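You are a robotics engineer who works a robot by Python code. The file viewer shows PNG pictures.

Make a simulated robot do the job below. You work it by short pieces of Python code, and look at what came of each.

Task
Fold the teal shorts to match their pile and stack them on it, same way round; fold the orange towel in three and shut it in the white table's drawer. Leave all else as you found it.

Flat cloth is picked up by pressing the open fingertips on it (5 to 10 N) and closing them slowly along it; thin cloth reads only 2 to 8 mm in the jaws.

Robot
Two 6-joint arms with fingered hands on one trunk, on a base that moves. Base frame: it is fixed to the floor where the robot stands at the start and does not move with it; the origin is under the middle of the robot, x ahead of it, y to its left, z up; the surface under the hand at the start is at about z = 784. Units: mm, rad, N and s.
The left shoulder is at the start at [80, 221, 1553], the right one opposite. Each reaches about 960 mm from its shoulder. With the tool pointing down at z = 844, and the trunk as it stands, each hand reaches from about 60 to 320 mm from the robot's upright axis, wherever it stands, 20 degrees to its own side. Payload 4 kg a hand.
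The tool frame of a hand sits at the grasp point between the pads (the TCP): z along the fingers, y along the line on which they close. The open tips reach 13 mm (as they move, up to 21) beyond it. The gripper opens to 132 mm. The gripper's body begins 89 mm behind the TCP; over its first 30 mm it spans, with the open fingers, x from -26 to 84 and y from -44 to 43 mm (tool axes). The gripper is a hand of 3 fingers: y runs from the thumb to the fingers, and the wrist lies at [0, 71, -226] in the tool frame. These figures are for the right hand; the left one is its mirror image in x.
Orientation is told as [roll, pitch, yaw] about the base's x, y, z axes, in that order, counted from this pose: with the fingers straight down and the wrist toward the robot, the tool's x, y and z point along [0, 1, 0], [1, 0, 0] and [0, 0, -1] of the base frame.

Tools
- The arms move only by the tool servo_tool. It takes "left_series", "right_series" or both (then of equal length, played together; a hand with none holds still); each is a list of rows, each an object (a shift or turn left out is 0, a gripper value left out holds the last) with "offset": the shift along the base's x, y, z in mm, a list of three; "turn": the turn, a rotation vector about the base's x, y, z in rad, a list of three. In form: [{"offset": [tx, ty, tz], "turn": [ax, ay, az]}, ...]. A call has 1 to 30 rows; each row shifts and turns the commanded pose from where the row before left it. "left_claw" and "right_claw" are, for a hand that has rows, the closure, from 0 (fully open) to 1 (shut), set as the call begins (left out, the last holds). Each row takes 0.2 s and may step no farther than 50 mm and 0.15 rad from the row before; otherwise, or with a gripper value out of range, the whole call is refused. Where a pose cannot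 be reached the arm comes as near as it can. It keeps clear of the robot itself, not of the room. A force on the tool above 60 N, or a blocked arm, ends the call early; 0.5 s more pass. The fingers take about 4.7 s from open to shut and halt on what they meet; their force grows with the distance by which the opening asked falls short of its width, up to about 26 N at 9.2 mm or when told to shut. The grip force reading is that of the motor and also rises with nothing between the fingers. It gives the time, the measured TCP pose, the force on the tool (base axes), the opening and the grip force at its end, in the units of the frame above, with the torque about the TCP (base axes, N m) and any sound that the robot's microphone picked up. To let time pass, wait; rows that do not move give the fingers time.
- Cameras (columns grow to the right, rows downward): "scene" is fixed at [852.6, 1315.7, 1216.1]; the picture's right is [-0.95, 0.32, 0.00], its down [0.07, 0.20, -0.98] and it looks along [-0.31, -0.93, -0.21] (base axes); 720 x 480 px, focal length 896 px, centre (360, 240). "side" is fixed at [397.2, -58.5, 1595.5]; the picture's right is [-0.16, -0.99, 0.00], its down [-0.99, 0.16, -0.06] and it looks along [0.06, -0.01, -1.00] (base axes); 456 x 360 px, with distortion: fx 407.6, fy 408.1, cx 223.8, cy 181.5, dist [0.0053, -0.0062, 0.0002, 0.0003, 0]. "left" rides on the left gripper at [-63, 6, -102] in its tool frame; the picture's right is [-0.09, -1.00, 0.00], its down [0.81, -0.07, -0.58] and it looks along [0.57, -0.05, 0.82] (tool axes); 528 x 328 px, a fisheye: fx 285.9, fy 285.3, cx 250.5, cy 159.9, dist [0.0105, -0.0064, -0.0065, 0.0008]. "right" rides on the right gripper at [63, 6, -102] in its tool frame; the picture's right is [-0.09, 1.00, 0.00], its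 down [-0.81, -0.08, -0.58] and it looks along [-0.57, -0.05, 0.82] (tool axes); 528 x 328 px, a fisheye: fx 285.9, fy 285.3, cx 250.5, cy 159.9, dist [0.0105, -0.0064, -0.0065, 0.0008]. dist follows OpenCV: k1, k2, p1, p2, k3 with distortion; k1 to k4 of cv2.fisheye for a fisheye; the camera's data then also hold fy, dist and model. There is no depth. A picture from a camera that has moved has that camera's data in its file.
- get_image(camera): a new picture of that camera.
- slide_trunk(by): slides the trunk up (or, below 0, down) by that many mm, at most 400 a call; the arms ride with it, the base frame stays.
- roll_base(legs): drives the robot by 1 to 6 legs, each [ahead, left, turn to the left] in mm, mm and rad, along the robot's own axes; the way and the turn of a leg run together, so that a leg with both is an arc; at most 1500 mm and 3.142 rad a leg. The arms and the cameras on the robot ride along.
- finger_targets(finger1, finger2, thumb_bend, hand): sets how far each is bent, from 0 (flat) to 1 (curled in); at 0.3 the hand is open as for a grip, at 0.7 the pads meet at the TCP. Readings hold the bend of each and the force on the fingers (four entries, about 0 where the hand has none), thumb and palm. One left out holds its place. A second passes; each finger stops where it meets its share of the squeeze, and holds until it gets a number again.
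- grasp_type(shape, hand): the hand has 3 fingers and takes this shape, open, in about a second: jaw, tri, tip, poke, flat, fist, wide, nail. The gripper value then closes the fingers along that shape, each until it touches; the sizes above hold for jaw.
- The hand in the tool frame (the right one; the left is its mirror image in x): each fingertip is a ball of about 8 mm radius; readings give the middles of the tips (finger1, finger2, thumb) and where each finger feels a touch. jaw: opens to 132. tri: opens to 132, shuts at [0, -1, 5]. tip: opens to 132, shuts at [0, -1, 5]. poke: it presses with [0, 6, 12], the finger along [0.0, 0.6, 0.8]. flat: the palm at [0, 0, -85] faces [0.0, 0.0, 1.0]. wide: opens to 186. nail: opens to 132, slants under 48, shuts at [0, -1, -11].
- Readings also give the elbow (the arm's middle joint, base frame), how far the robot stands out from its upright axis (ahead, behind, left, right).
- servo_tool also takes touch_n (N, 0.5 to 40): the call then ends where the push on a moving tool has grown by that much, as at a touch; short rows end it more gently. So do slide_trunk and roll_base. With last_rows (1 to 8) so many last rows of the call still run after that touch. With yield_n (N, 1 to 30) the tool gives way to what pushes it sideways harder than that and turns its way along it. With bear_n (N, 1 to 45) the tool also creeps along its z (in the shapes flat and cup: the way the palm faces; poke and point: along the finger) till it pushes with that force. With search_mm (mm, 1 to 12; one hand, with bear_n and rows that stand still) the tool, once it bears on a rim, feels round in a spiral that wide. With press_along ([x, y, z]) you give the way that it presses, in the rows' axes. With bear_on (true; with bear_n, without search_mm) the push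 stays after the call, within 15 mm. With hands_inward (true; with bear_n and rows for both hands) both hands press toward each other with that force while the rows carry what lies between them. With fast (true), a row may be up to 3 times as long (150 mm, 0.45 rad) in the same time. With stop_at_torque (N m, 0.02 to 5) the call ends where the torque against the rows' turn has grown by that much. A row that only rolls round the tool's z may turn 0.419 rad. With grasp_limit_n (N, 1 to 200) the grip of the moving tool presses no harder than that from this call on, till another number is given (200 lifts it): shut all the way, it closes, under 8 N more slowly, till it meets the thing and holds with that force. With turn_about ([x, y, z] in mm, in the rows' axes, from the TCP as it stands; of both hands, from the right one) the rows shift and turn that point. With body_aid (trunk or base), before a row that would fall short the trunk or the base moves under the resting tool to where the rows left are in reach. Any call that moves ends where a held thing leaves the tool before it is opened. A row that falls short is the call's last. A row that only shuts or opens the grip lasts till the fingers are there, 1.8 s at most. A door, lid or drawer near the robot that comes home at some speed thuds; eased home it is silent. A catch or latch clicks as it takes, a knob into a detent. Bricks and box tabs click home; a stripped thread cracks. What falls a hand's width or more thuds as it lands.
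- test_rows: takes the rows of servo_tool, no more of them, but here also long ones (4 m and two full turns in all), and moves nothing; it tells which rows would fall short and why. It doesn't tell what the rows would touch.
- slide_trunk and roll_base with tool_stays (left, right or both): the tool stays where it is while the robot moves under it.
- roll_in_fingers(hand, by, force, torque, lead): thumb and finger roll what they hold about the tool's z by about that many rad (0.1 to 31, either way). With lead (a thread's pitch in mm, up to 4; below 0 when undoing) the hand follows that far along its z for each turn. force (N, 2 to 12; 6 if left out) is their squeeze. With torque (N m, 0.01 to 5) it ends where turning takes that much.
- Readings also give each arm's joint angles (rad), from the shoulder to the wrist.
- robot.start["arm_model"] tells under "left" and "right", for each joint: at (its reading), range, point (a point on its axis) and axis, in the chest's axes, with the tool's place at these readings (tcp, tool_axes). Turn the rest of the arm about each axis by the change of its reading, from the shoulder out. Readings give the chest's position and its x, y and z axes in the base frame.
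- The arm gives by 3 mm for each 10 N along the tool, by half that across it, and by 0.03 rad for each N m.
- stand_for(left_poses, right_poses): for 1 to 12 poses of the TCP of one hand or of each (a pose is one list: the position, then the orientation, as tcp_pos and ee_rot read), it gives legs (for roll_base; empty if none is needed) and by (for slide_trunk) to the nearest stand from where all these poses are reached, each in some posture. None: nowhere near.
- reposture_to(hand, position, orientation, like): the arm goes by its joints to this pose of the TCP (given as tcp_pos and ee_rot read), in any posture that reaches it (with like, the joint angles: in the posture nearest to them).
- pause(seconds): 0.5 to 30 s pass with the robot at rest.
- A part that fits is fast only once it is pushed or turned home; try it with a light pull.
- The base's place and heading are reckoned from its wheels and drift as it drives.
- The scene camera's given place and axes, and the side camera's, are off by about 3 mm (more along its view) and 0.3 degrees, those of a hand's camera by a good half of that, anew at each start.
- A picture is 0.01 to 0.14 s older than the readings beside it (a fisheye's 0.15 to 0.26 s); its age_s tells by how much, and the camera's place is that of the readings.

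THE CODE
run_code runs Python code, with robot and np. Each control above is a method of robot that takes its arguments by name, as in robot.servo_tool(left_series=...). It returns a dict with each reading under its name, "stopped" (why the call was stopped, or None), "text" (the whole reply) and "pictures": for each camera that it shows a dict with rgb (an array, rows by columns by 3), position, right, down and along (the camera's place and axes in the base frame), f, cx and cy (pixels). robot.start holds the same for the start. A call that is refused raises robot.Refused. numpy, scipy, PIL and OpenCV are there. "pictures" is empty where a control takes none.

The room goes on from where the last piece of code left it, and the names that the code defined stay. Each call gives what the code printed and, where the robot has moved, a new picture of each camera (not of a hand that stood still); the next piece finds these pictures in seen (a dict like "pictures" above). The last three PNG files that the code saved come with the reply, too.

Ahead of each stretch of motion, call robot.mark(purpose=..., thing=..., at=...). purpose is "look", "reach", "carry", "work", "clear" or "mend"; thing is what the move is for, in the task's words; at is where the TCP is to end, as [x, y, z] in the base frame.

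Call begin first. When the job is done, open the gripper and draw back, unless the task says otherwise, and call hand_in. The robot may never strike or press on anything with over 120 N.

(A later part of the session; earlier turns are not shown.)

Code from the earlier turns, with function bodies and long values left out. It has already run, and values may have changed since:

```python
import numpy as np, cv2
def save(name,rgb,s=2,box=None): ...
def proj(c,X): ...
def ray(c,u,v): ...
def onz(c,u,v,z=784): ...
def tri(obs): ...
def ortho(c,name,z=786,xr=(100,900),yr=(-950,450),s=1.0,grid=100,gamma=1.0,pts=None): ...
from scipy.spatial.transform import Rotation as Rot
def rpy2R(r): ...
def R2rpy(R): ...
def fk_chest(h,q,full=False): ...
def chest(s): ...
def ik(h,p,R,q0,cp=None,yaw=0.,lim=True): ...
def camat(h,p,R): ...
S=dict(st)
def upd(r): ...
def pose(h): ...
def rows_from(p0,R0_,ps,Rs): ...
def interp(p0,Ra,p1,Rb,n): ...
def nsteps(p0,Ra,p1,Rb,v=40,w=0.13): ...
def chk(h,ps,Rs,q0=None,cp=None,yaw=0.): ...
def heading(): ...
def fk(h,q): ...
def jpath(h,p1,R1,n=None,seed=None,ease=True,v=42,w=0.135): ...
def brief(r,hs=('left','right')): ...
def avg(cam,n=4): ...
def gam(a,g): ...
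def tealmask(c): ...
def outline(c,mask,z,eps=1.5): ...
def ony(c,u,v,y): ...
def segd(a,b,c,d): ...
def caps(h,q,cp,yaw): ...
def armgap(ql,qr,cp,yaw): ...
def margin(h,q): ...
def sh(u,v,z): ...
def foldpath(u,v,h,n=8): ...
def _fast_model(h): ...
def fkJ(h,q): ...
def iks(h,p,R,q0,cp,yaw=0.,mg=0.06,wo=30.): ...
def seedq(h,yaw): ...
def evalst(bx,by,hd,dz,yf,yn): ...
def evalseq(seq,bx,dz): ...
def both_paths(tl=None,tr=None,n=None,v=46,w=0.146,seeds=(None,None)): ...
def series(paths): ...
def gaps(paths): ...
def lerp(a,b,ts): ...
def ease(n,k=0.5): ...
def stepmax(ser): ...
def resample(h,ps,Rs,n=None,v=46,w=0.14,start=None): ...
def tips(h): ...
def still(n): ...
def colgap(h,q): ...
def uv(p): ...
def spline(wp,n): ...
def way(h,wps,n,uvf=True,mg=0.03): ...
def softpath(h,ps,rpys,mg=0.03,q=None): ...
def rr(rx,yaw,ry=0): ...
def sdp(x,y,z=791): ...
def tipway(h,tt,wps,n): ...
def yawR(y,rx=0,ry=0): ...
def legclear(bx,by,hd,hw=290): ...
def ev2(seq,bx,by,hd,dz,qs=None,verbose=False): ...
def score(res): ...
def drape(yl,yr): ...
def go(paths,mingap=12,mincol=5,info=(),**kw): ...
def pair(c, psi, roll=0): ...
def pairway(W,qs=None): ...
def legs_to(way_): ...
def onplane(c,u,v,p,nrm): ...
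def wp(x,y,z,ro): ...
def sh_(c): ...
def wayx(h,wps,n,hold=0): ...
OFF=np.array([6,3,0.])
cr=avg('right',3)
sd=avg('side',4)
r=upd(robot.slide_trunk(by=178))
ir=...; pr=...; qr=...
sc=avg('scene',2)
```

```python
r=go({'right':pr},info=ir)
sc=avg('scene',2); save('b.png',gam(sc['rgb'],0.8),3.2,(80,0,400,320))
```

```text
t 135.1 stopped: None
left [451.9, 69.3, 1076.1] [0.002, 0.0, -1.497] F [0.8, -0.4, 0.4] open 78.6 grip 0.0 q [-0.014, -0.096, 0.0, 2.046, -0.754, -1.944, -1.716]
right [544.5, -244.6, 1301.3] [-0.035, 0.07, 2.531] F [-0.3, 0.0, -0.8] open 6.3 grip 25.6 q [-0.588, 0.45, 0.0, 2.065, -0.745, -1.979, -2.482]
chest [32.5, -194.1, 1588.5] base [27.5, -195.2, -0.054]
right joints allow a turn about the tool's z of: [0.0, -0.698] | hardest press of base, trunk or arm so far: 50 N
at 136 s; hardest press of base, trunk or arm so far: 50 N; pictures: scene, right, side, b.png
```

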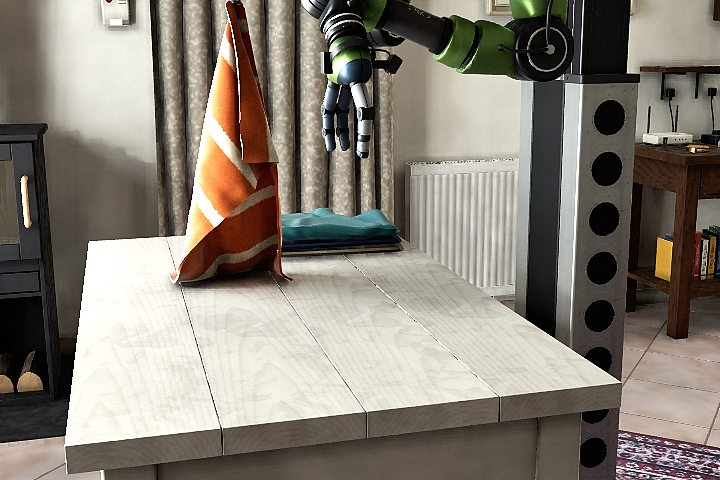

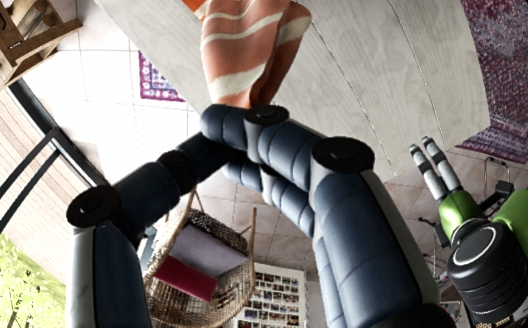

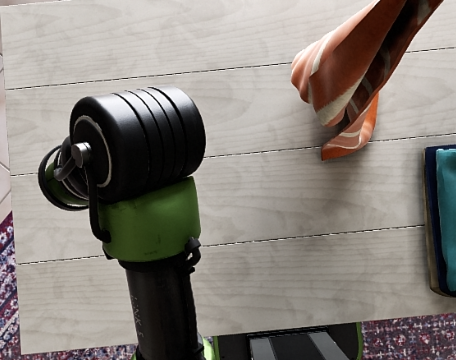

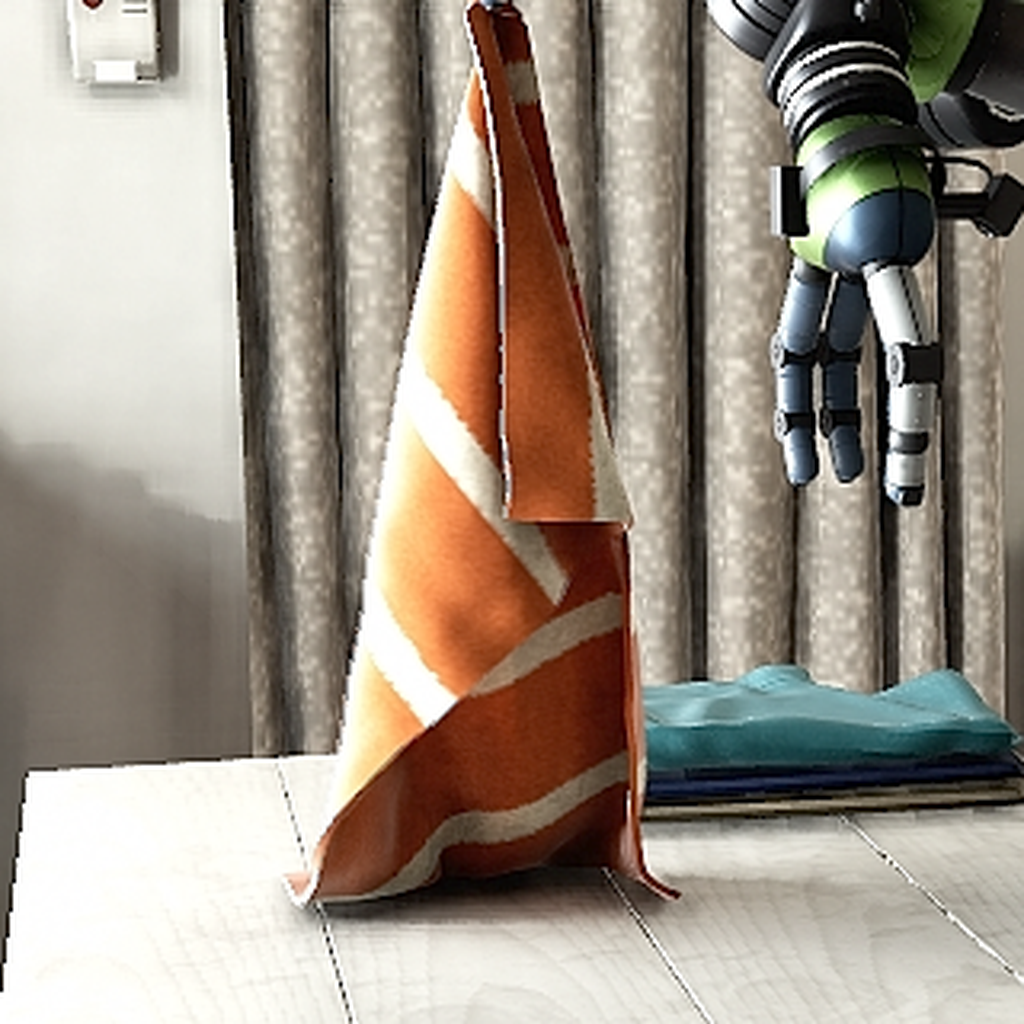

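```python
sc=avg('scene',3); sd=avg('side',4); cr=avg('right',3)
save('a.png',gam(sd['rgb'],0.6),6,(280,0,456,175)); save('b.png',gam(sc['rgb'],0.8),8,(200,100,300,220)); save('c.png',gam(cr['rgb'],0.6),7,(180,0,330,130))
```

```text
at 140 s; hardest press of base, trunk or arm so far: 50 N; pictures: a.png, b.png, c.png
```

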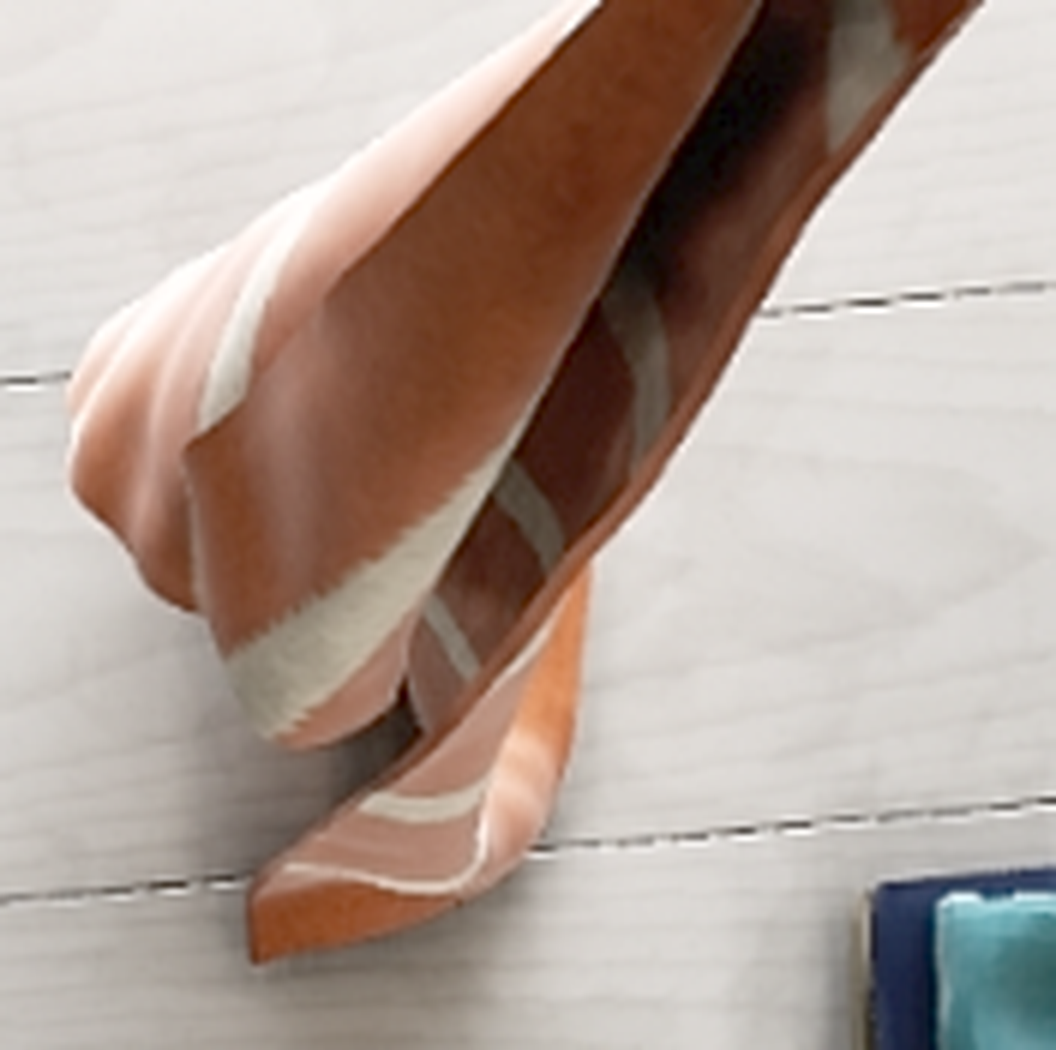

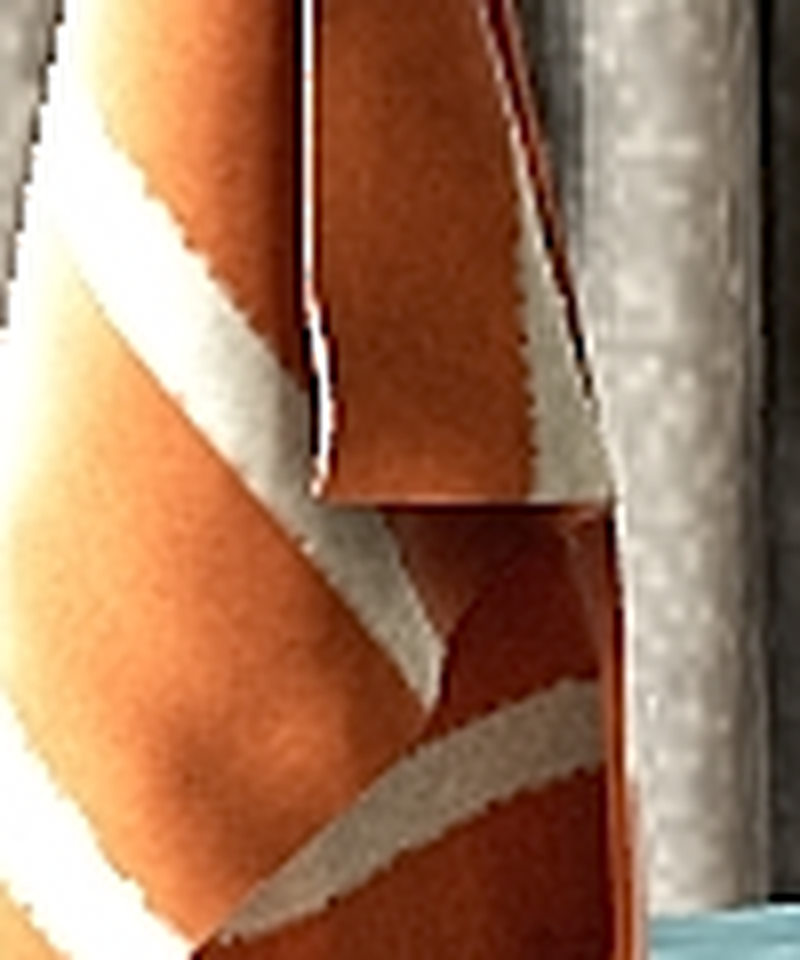

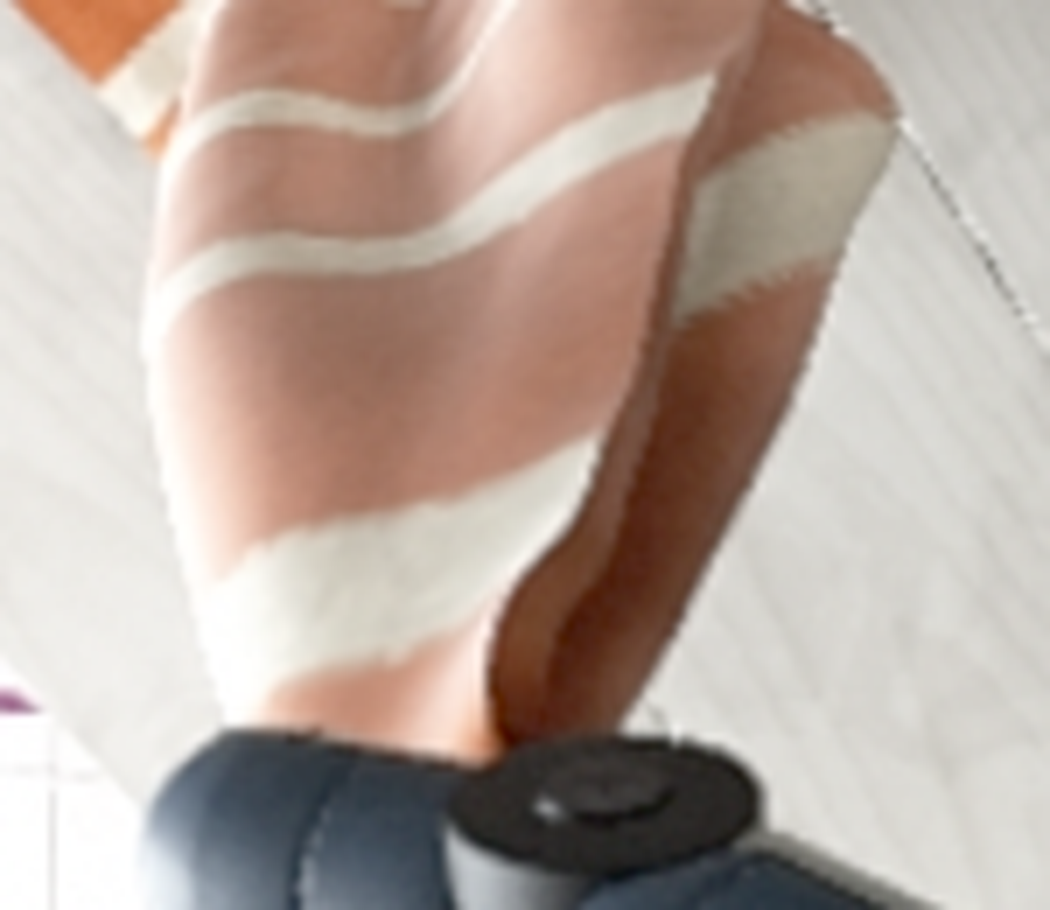

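```python
def T2(s,d):
    o=[(sc,200+s[0]/8-0.44,100+s[1]/8-0.44),(sd,280+d[0]/6-0.42,d[1]/6-0.42)]; X=tri(o)
    return X.round(), [np.round(proj(c,X)-[u,v],1) for c,u,v in o]
print('B',T2((318,497),(187,447)))
print('stripe start',T2((533,500),(226,662)))
print('stripe end',T2((612,500),(268,738)))
print('edge above',T2((312,300),(335,285)))
print('2nd stripe end',T2((437,680),(203,425)))
o=[(sc,291.5,279.3),(sd,280+253/6,960/6)]; print('D',tri(o))
print('A',tips('right')-OFF)
# points of the short edge
for s in (0,150,300,400): 
    D_=ray(sc,200+312/8,100+s/8); print(s,[np.round(proj(sd,ony(sc,200+312/8,100+s/8,y))*6-[280*6,0]) for y in (-190,-200,-210,-220)],ony(sc,200+312/8,100+s/8,-200).round())
```

```text
B (array([ 561., -211., 1019.]), [array([-1.2, -0.3]), array([-0.2,  1.5])])
stripe start (array([ 511., -213., 1015.]), [array([0. , 0.1]), array([ 0. , -0.1])])
stripe end (array([ 492., -220., 1013.]), [array([0.1, 0.1]), array([ 0. , -0.1])])
edge above (array([ 567., -234., 1064.]), [array([-7.3, -2.8]), array([-1.6, 10.5])])
2nd stripe end (array([ 554., -218.,  984.]), [array([-12.7,  -4.2]), array([-2.4, 15.6])])
D [ 455.17 -266.74  785.23]
A [[ 540.26 -263.86 1302.22]
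 [ 550.61 -241.11 1300.06]
 [ 550.4  -256.26 1301.52]]
0 [array([193., 301.]), array([244., 304.]), array([295., 307.]), array([346., 309.])] [ 558. -200. 1124.]
150 [array([160., 353.]), array([208., 356.]), array([255., 359.]), array([303., 362.])] [ 559. -200. 1093.]
300 [array([130., 400.]), array([175., 403.]), array([220., 406.]), array([265., 409.])] [ 560. -200. 1061.]
400 [array([112., 429.]), array([155., 432.]), array([198., 435.]), array([241., 438.])] [ 561. -200. 1040.]
at 140 s; hardest press of base, trunk or arm so far: 50 N; pictures: none, as the robot has not moved
```

```python
def Rzy(z,y):
    z=np.array(z,float); z/=np.linalg.norm(z); y=np.array(y,float); y-=z*(y@z); y/=np.linalg.norm(y); return np.c_[np.cross(y,z),y,z]
cp=np.array(S['chest position']); hd=heading()
for p in ([470,-260,1400],[500,-240,1400],[520,-200,1400]):
  for yaw,rx,ry in [(3.1,0,0),(3.3,0.3,0),(3.3,0.5,-0.2),(3.5,0.5,0),(3.7,0.5,0),(3.7,0.7,-0.2)]:
    q,e,o,B_=iks('right',p,yawR(yaw,rx,ry),S['right_joint angles'],cp,hd,mg=0.04); print(p,yaw,rx,ry,q,round(e),round(o),B_[:,1].round(2))
for p in ([480,-30,1120],[490,-200,1120]):
  for a in (0,0.4,0.7):
    R=Rzy([-np.sin(a),-np.cos(a),0],[-1,0,0]); q,e,o,B_=iks('left',p,R,S['left_joint angles'],cp,hd,mg=0.04); print('L',p,a,q,round(e),round(o))
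```

```text
[470, -260, 1400] 3.1 0 0 [-0.69  0.43  0.    2.53 -0.69 -1.97 -2.96] 2 20 [-0.93  0.14 -0.33]
[470, -260, 1400] 3.3 0.3 0 [-0.67  0.43  0.    2.53 -0.64 -1.97 -2.96] 4 28 [-0.94  0.12 -0.32]
[470, -260, 1400] 3.3 0.5 -0.2 [-0.67  0.43  0.    2.53 -0.63 -1.97 -2.96] 5 32 [-0.94  0.11 -0.32]
[470, -260, 1400] 3.5 0.5 0 [-0.65  0.43  0.    2.53 -0.6  -1.97 -2.96] 7 39 [-0.94  0.09 -0.32]
[470, -260, 1400] 3.7 0.5 0 [-0.64  0.42  0.    2.53 -0.55 -1.97 -2.96] 9 44 [-0.95  0.07 -0.31]
[470, -260, 1400] 3.7 0.7 -0.2 [-0.63  0.43  0.    2.53 -0.53 -1.97 -2.96] 10 50 [-0.95  0.06 -0.31]
[500, -240, 1400] 3.1 0 0 [-0.63  0.49  0.    2.41 -0.53 -1.97 -2.96] 1 16 [-0.96  0.05 -0.28]
[500, -240, 1400] 3.3 0.3 0 [-0.31  0.47  0.    2.44  0.22 -1.97 -2.75] 0 9 [-0.97 -0.15 -0.19]
[500, -240, 1400] 3.3 0.5 -0.2 [-0.25  0.39  0.    2.49  0.31 -1.83 -2.71] 0 0 [-0.95 -0.14 -0.27]
[500, -240, 1400] 3.5 0.5 0 [-0.2   0.48  0.    2.37  0.53 -1.92 -2.74] 0 0 [-0.94 -0.31 -0.17]
[500, -240, 1400] 3.7 0.5 0 [-0.16  0.46  0.    2.35  0.68 -1.86 -2.88] 0 0 [-0.85 -0.46 -0.25]
[500, -240, 1400] 3.7 0.7 -0.2 [-0.07  0.29  0.    2.44  0.82 -1.57 -2.96] 0 2 [-0.79 -0.39 -0.48]
[520, -200, 1400] 3.1 0 0 [-0.68  0.58  0.    2.25 -0.55 -1.97 -2.94] 1 12 [-0.98  0.02 -0.21]
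[520, -200, 1400] 3.3 0.3 0 [-0.42  0.55  0.    2.3   0.1  -1.97 -2.74] 0 5 [-0.98 -0.15 -0.13]
[520, -200, 1400] 3.3 0.5 -0.2 [-0.36  0.43  0.    2.4   0.22 -1.77 -2.7 ] 0 0 [-0.95 -0.14 -0.27]
[520, -200, 1400] 3.5 0.5 0 [-0.3   0.51  0.    2.28  0.44 -1.86 -2.74] 0 0 [-0.94 -0.31 -0.17]
[520, -200, 1400] 3.7 0.5 0 [-0.26  0.5   0.    2.27  0.59 -1.81 -2.88] 0 0 [-0.85 -0.46 -0.25]
[520, -200, 1400] 3.7 0.7 -0.2 [-0.19  0.33  0.    2.37  0.72 -1.5  -2.96] 0 1 [-0.78 -0.39 -0.49]
L [480, -30, 1120] 0 [ 0.59 -0.13  0.    1.64  1.35 -1.38 -2.96] 1 17
L [480, -30, 1120] 0.4 [ 0.52  0.07  0.    1.4   1.33 -1.64 -2.96] 1 22
L [480, -30, 1120] 0.7 [ 0.46  0.2   0.    1.23  1.29 -1.78 -2.96] 2 28
L [490, -200, 1120] 0 [ 0.05 -0.22  0.    1.74  1.35 -0.85 -2.96] 0 12
L [490, -200, 1120] 0.4 [ 0.08  0.01  0.    1.51  1.35 -1.25 -2.96] 1 16
L [490, -200, 1120] 0.7 [ 0.06  0.16  0.    1.32  1.33 -1.46 -2.96] 1 21
at 140 s; hardest press of base, trunk or arm so far: 50 N; pictures: none, as the robot has not moved
```

```python
def Lor(a,p): return Rzy([-np.sin(a)*np.cos(p),-np.cos(a)*np.cos(p),-np.sin(p)],[-np.cos(a),np.sin(a),0])
qR,e,o,RR_=iks('right',[515,-255,1412],yawR(3.68,0.5,0),S['right_joint angles'],cp,hd,mg=0.06); print(qR,e,o)
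for p_ in (0.3,0.4,0.5):
    qL,e,o,RL_=iks('left',[540,-40,1160],Lor(0.3,p_),S['left_joint angles'],cp,hd,mg=0.06); print(qL,e,o)
    print(iks('left',[505,-180,1130],Lor(0.3,p_),qL,cp,hd,mg=0.06)[:3])
qL,e,o,RL_=iks('left',[540,-40,1165],Lor(0.3,0.4),S['left_joint angles'],cp,hd,mg=0.06)
paths=both_paths((np.array([540,-40,1165.]),RL_),(np.array([515,-255,1412.]),RR_),seeds=(qL,qR),w=0.1)
print(len(paths['left'][0]),np.c_[paths['left'][0],paths['right'][0]].round(),gaps(paths))
```

```text
[-0.12  0.52  0.    2.31  0.71 -1.89 -2.87] 2.370488135399608e-13 6.101133001301001e-15
[ 0.43  0.14  0.    1.61  1.16 -1.53 -2.94] 0.6831386263981681 15.270325897619305
(array([ 0.1 , -0.02,  0.  ,  1.73,  1.11, -1.23, -2.94]), np.float64(0.4173818994799247), np.float64(10.930153146643038))
[ 0.41  0.14  0.    1.67  1.08 -1.54 -2.94] 0.6767373103111786 15.267257895063246
(array([ 0.08, -0.02,  0.  ,  1.78,  1.03, -1.24, -2.94]), np.float64(0.36578481615335406), np.float64(9.586464148478742))
[ 0.38  0.13  0.    1.73  1.   -1.55 -2.94] 0.6734715088192751 15.334973066983943
(array([ 0.05, -0.02,  0.  ,  1.83,  0.95, -1.25, -2.94]), np.float64(0.3158505069284243), np.float64(8.280543273679937))
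24 [[ 454.   59. 1070.  546. -244. 1303.]
 [ 456.   50. 1065.  548. -243. 1305.]
 [ 457.   40. 1061.  549. -242. 1308.]
 [ 459.   31. 1059.  550. -242. 1311.]
 [ 461.   22. 1057.  551. -241. 1314.]
 [ 464.   13. 1057.  551. -241. 1317.]
 [ 466.    5. 1057.  552. -240. 1321.]
 [ 468.   -2. 1058.  552. -240. 1325.]
 [ 471.   -9. 1060.  552. -240. 1330.]
 [ 474.  -16. 1063.  551. -240. 1334.]
 [ 477.  -22. 1067.  551. -240. 1339.]
 [ 481.  -27. 1071.  550. -240. 1344.]
 [ 484.  -32. 1076.  548. -241. 1349.]
 [ 488.  -36. 1081.  547. -241. 1355.]
 [ 492.  -39. 1088.  545. -242. 1360.]
 [ 497.  -42. 1094.  543. -243. 1366.]
 [ 501.  -44. 1101.  541. -244. 1371.]
 [ 506.  -46. 1109.  538. -245. 1377.]
 [ 511.  -47. 1117.  535. -246. 1383.]
 [ 517.  -47. 1126.  532. -248. 1389.]
 [ 522.  -46. 1135.  528. -249. 1395.]
 [ 528.  -45. 1145.  524. -251. 1400.]
 [ 534.  -43. 1155.  520. -253. 1406.]
 [ 540.  -40. 1165.  515. -255. 1412.]] 162 166 170 175 180 185 191 197 204 211 217 221 226 230 235 240 245 250 255 261 266 268 268 268
at 140 s; hardest press of base, trunk or arm so far: 50 N; pictures: none, as the robot has not moved
```

```python
robot.mark(purpose='reach',thing='orange towel, the second corner of its short edge',at=[505,-180,1130])
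r=go(paths,left_claw=0.55)
if r:
    sc=avg('scene',2); sd=avg('side',3); cl=avg('left',3)
    save('a.png',gam(sd['rgb'],0.6),4,(200,0,456,240)); save('b.png',gam(sc['rgb'],0.8),3.5,(140,0,400,300)); save('c.png',gam(cl['rgb'],0.7),2.5)
```

```text
t 145.1 stopped: None
left [540.0, -40.1, 1164.9] [1.154, -0.215, 2.978] F [1.9, -1.9, 0.3] open 59.1 grip 0.1 q [0.415, 0.131, 0.0, 1.693, 1.093, -1.548, -2.951]
right [514.8, -255.8, 1411.8] [-0.436, 0.246, -2.656] F [-0.7, -0.6, -2.1] open 6.0 grip 26.3 q [-0.124, 0.506, 0.0, 2.33, 0.707, -1.887, -2.875]
chest [33.5, -194.8, 1588.5] base [27.5, -195.2, -0.054]
left joints allow a turn about the tool's z of: [0.0, -1.047] | right joints allow a turn about the tool's z of: [0.349, -0.175] | hardest press of base, trunk or arm so far: 50 N
at 149 s; hardest press of base, trunk or arm so far: 50 N; pictures: scene, right, left, side, a.png, b.png, c.png
```

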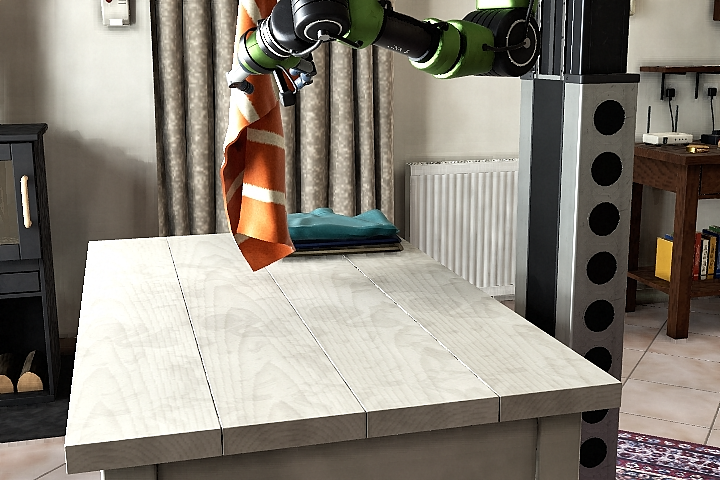

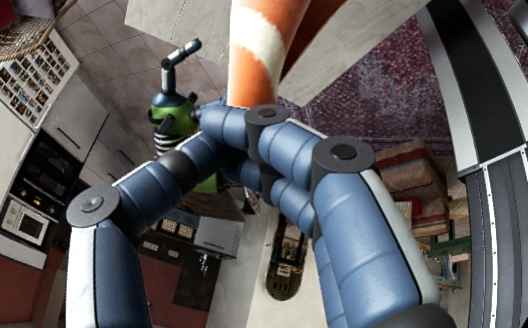

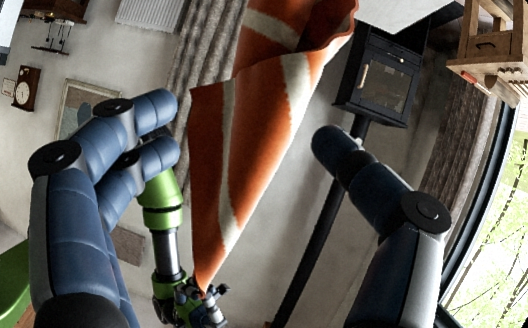

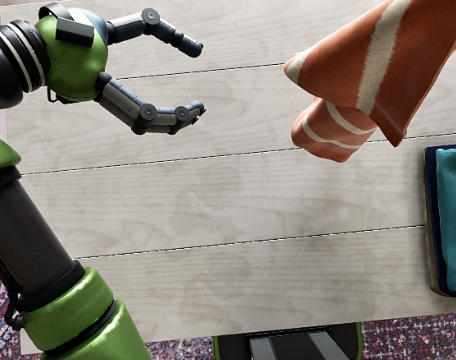

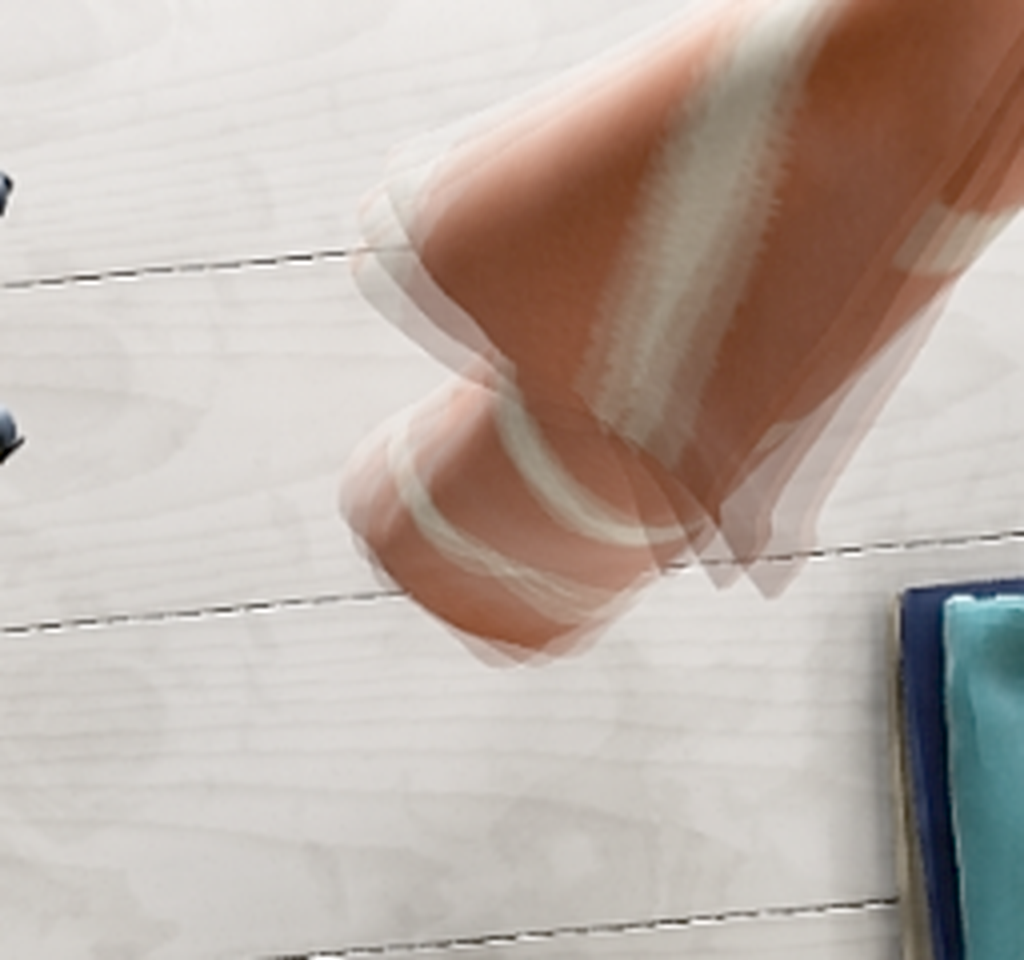

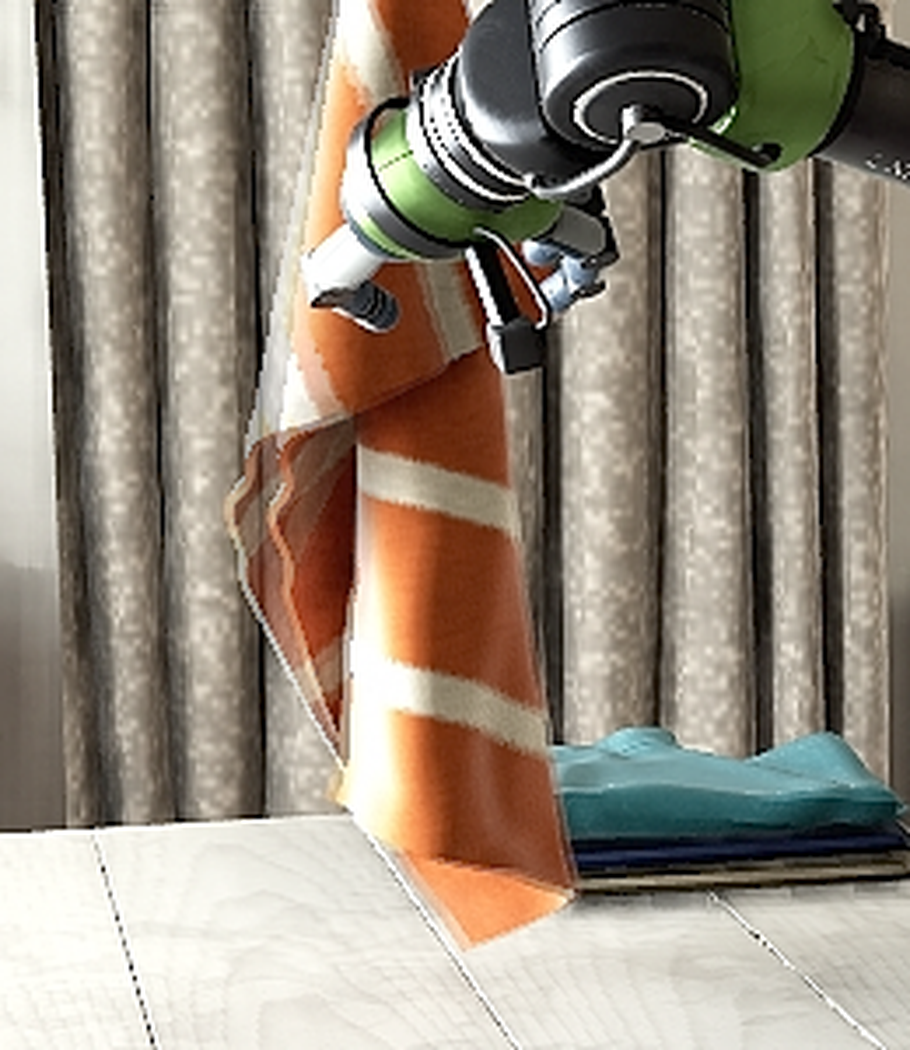

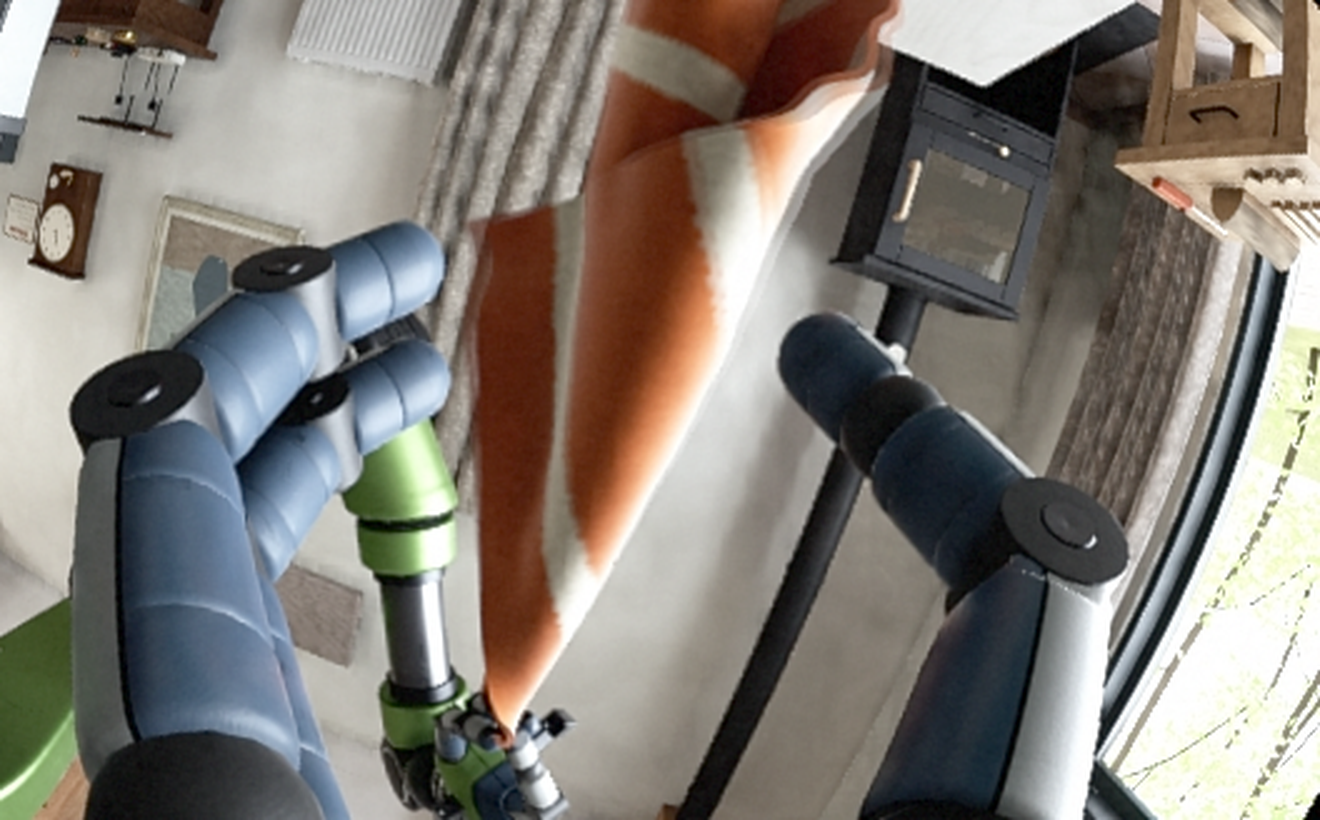

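```python
r=upd(robot.pause(seconds=4))
def snap():
    return [robot.get_image(camera=k)['pictures'][k] for k in ('scene','side','left','right')]
sc,sd,cl,cr=snap(); sc2,sd2,cl2,cr2=snap()
print(np.abs(sd['rgb'].astype(int)-sd2['rgb'])[:200,250:].mean(),robot.get_image(camera='side')['time'] if 'time' in robot.get_image(camera='side') else '')
save('a.png',gam(sd2['rgb'],0.6),5,(256,0,456,200)); save('b.png',gam(sc2['rgb'],0.8),5,(190,0,350,200)); save('c.png',gam(cl2['rgb'],0.7),4,(120,0,400,240))
```

```text
5.256893203883495
at 158 s; hardest press of base, trunk or arm so far: 50 N; pictures: scene, side, a.png, b.png, c.png
```

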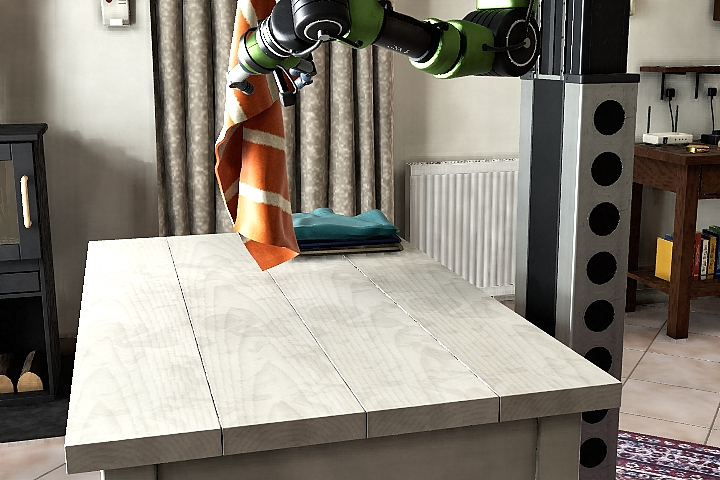

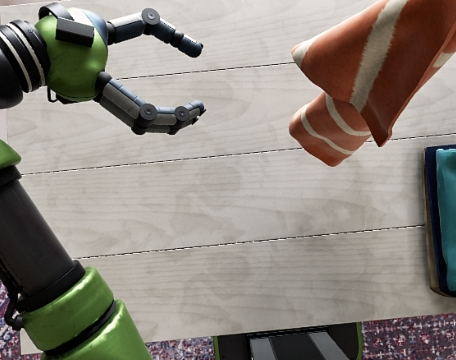

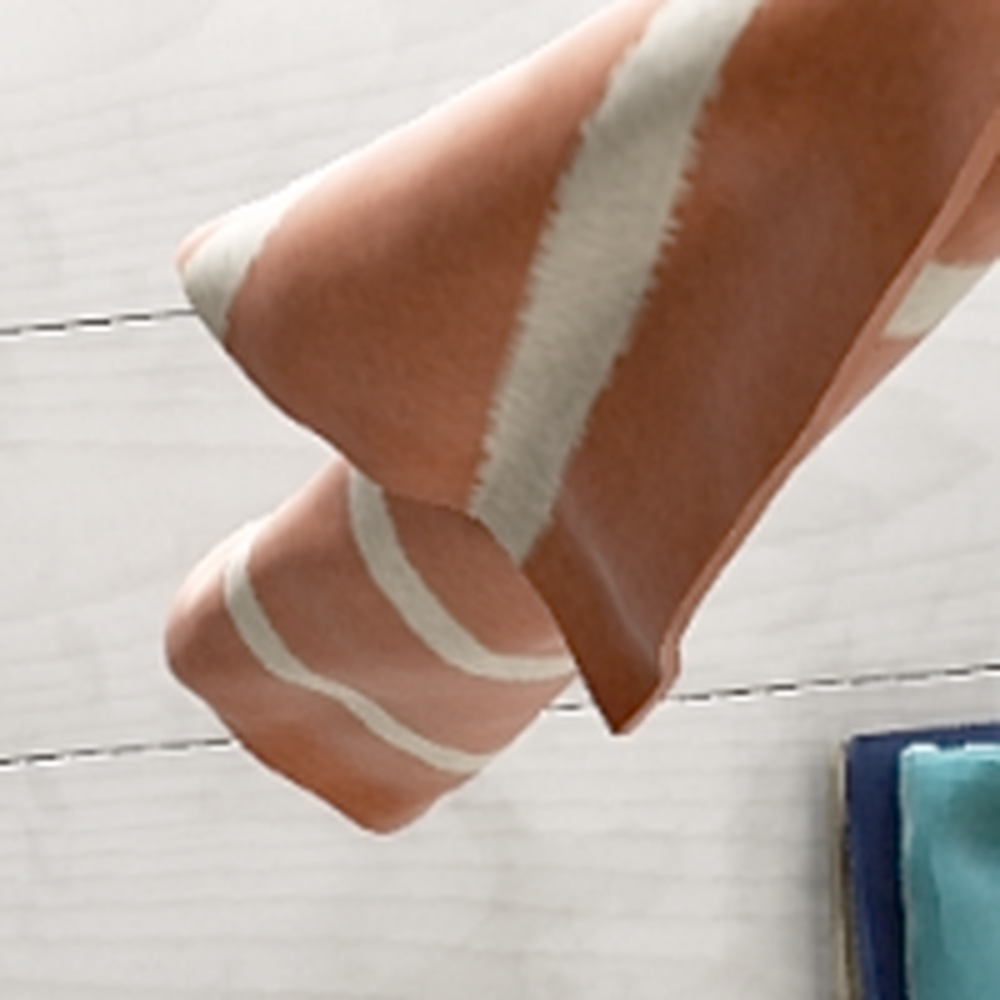

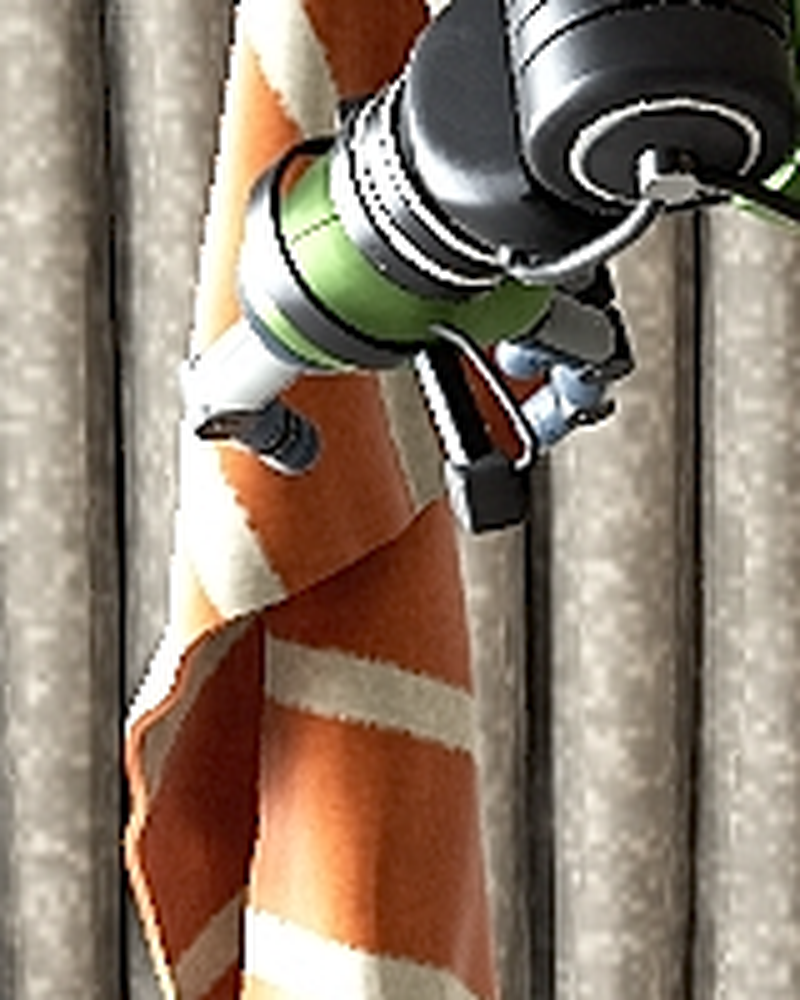

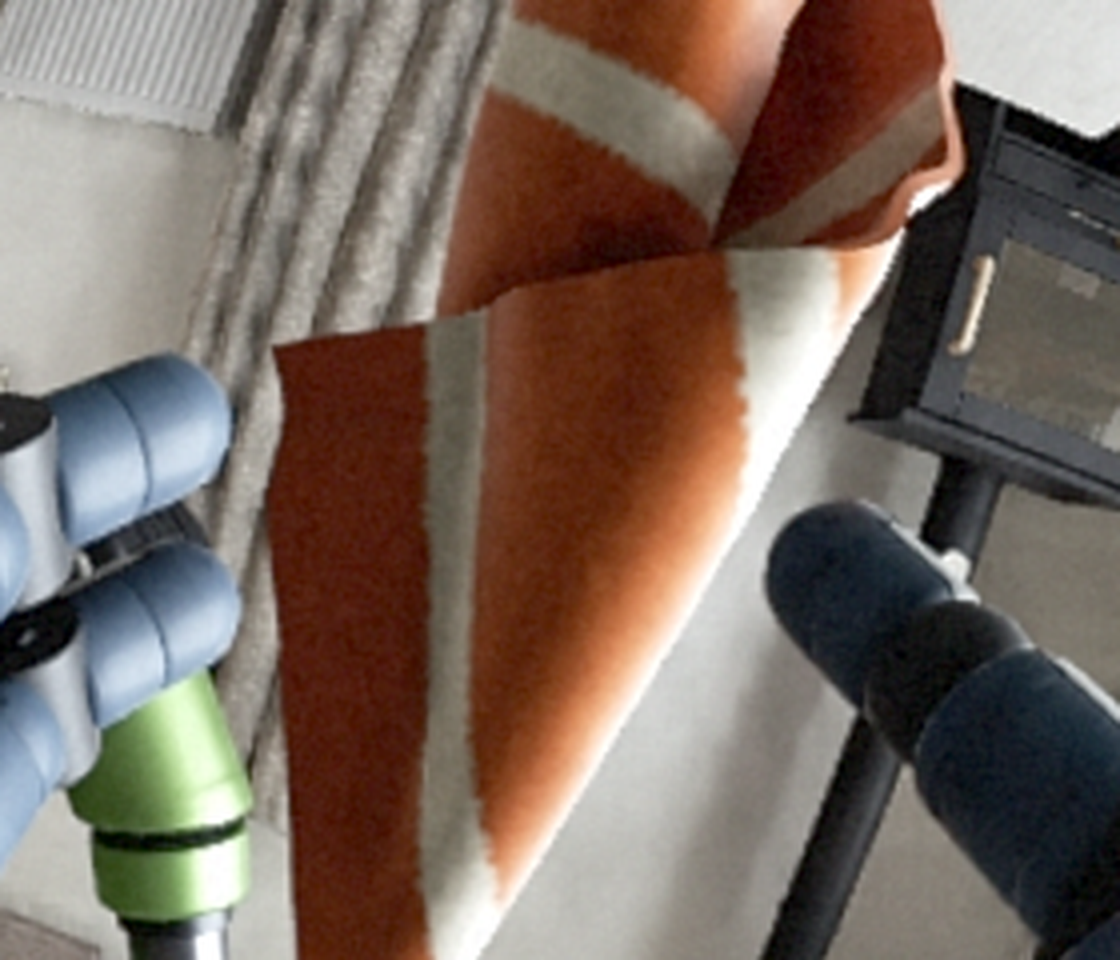

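```python
print('B',tri([(sd2,256+620/5,735/5),(sh_(cl2),120+274/4,348/4)]))
cp=np.array(S['chest position'])
qR,e,o,RR_=iks('right',[590,-195,1378],yawR(2.4,0.25,-0.2),S['right_joint angles'],cp,hd,mg=0.06); print(qR,e,o,R2rpy(RR_))
a_=np.radians(-57)
RL0=Lor(a_,0.3); pLt=np.array([527,-155,1115.])-RL0[:,2]*125
qL,e,o,RL_=iks('left',pLt,RL0,[0,-0.2,0,1.9,0.5,-0.6,-2.0],cp,hd,mg=0.06); print(pLt,qL,e,o,colgap('left',qL))
print(iks('left',[527,-155,1115],RL0,qL,cp,hd,mg=0.06)[:3])
n=22; te=ease(n,0.8)
p0,Ra=pose('left'); rv=Rot.from_matrix(RL_@Ra.T).as_rotvec()
pl,il,ql=softpath('left',lerp(p0,pLt,te),[Rot.from_rotvec(rv*t).as_matrix()@Ra for t in te])
p0,Ra=pose('right'); rv=Rot.from_matrix(RR_@Ra.T).as_rotvec()
ps=lerp(p0,[590,-195,1378],te)
for i,t in enumerate(te): ps[i][2]=p0[2]+(1378-p0[2])*t**4
pr,ir,qr=softpath('right',ps,[Rot.from_rotvec(rv*t).as_matrix()@Ra for t in te])
print(il,ir,ql,qr,gaps({'left':pl,'right':pr}),stepmax(series({'left':pl,'right':pr})),sep='\n')
```

```text
B [ 431.1  -237.38 1149.72]
[-0.57  0.6   0.    2.07 -0.61 -1.95 -2.26] 0.2574675606287414 5.638984697619672 [-0.37  0.06  2.46]
[ 426.85  -89.96 1151.94] [-0.5  -0.77  0.    2.24 -1.33 -0.7  -0.32] 1.3923737144427707e-13 6.726609328937026e-15 123.01445289320301
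(array([-0.51, -0.43,  0.  ,  1.97, -1.25, -0.73, -0.42]), np.float64(3.5069441194233e-13), np.float64(1.146310248184597e-13))
[(0, 0, 184), (0, 0, 176), (0, 0, 165), (0, 0, 151), (0, 0, 134), (0, 0, 115), (0, 0, 93), (0, 0, 69), (0, 0, 43), (0, 0, 18), (0, 0, -7), (0, 0, -27), (0, 0, -36), (0, 0, -29), (0, 0, -14), (0, 0, 10), (0, 0, 37), (0, 0, 58), (0, 0, 80), (0, 0, 100), (0, 0, 114), (0, 0, 123)]
[(0, 0, 275), (0, 0, 274), (0, 0, 273), (0, 0, 272), (0, 0, 270), (0, 0, 268), (0, 0, 266), (0, 0, 264), (0, 0, 262), (0, 0, 260), (0, 0, 258), (0, 0, 256), (0, 0, 254), (0, 0, 251), (0, 0, 249), (0, 0, 247), (0, 0, 245), (0, 0, 244), (0, 0, 242), (0, 0, 241), (0, 0, 240), (0, 0, 240)]
[-0.5  -0.77  0.    2.24 -1.33 -0.7  -0.32]
[-0.57  0.6   0.    2.07 -0.61 -1.95 -2.26]
267 265 263 261 258 256 253 250 248 241 229 218 207 197 188 180 171 158 148 140 135 131
{'left_series': (8, np.float64(0.079)), 'right_series': (7, np.float64(0.079))}
at 158 s; hardest press of base, trunk or arm so far: 50 N; pictures: none, as the robot has not moved
```

```python
pA=np.array([640,-235,1378.])
qR,e,o,RR_=iks('right',pA,yawR(2.4,0.25,-0.15),qR,cp,hd,mg=0.06); print(qR,e,o,R2rpy(RR_))
RL0=Lor(np.radians(-57),0.35); pLt=np.array([572,-188,1116.])-RL0[:,2]*115
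p0,Ra=pose('left'); rv=Rot.from_matrix(RL0@Ra.T).as_rotvec(); n=24; te=ease(n,0.8)
ps=lerp(p0,pLt,te)
for i,t in enumerate(te): ps[i]=ps[i]+np.array([22,-12,0])*np.sin(np.pi*t)
pl,il,ql=softpath('left',ps,[Rot.from_rotvec(rv*t).as_matrix()@Ra for t in te])
p0,Ra=pose('right'); rv=Rot.from_matrix(RR_@Ra.T).as_rotvec()
ps=lerp(p0,pA,te)
for i,t in enumerate(te): ps[i][2]=p0[2]+(1378-p0[2])*t**4
pr,ir,qr=softpath('right',ps,[Rot.from_rotvec(rv*t).as_matrix()@Ra for t in te])
print(pLt,il,ql,qr,np.linalg.norm((np.array(pl[0])-np.array(pr[0]))[:,:2],axis=1).round(),sep='\n')
r=go({'left':pl,'right':pr},info=il+ir,mincol=10)
if r:
    r=upd(robot.pause(seconds=2))
    sc,sd,cl,cr=snap(); sc2,sd2,cl2,cr2=snap()
    save('a.png',gam(sd2['rgb'],0.6),5,(256,0,456,200)); save('b.png',gam(sc2['rgb'],0.8),3.4,(120,0,350,300)); save('c.png',gam(cl2['rgb'],0.7),2.5)
```

```text
[-0.42  0.69  0.    1.9  -0.49 -1.95 -2.29] 0.14726827533837838 2.754971370353311 [-0.31 -0.02  2.44]
[ 481.4  -129.16 1155.43]
[(0, 0, 185), (0, 0, 180), (0, 0, 172), (0, 0, 163), (0, 0, 151), (0, 0, 138), (0, 0, 122), (0, 0, 105), (0, 0, 86), (0, 0, 66), (0, 0, 44), (0, 0, 21), (0, 0, 6), (0, 0, 12), (0, 0, 22), (0, 0, 34), (0, 0, 43), (0, 0, 52), (0, 0, 61), (0, 0, 70), (0, 0, 79), (0, 0, 87), (0, 0, 92), (0, 0, 96)]
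[-0.53 -0.57  0.    2.21 -1.13 -0.8  -0.59]
[-0.43  0.69  0.    1.9  -0.49 -1.95 -2.29]
[215. 212. 208. 203. 197. 191. 184. 177. 171. 164. 159. 155. 153. 152. 154. 157. 161. 166. 172. 177. 182. 186. 189. 191.]
NOT RUN
{'left_series': (7, np.float64(0.072)), 'right_series': (8, np.float64(0.074))}
267 265 263 260 256 253 249 245 242 238 236 233 223 213 204 186 169 155 142 132 124 118 114 111
6
every row is in reach
left fingertips at the last pose, as now bent (base frame): [[461.0, -161.0, 1143.0], [468.0, -166.0, 1165.0], [505.0, -100.0, 1154.0]]
right fingertips at the last pose, as now bent (base frame): [[641.0, -251.0, 1375.0], [653.0, -230.0, 1380.0], [652.0, -245.0, 1378.0]]
at 158 s; hardest press of base, trunk or arm so far: 50 N; pictures: scene, side
```

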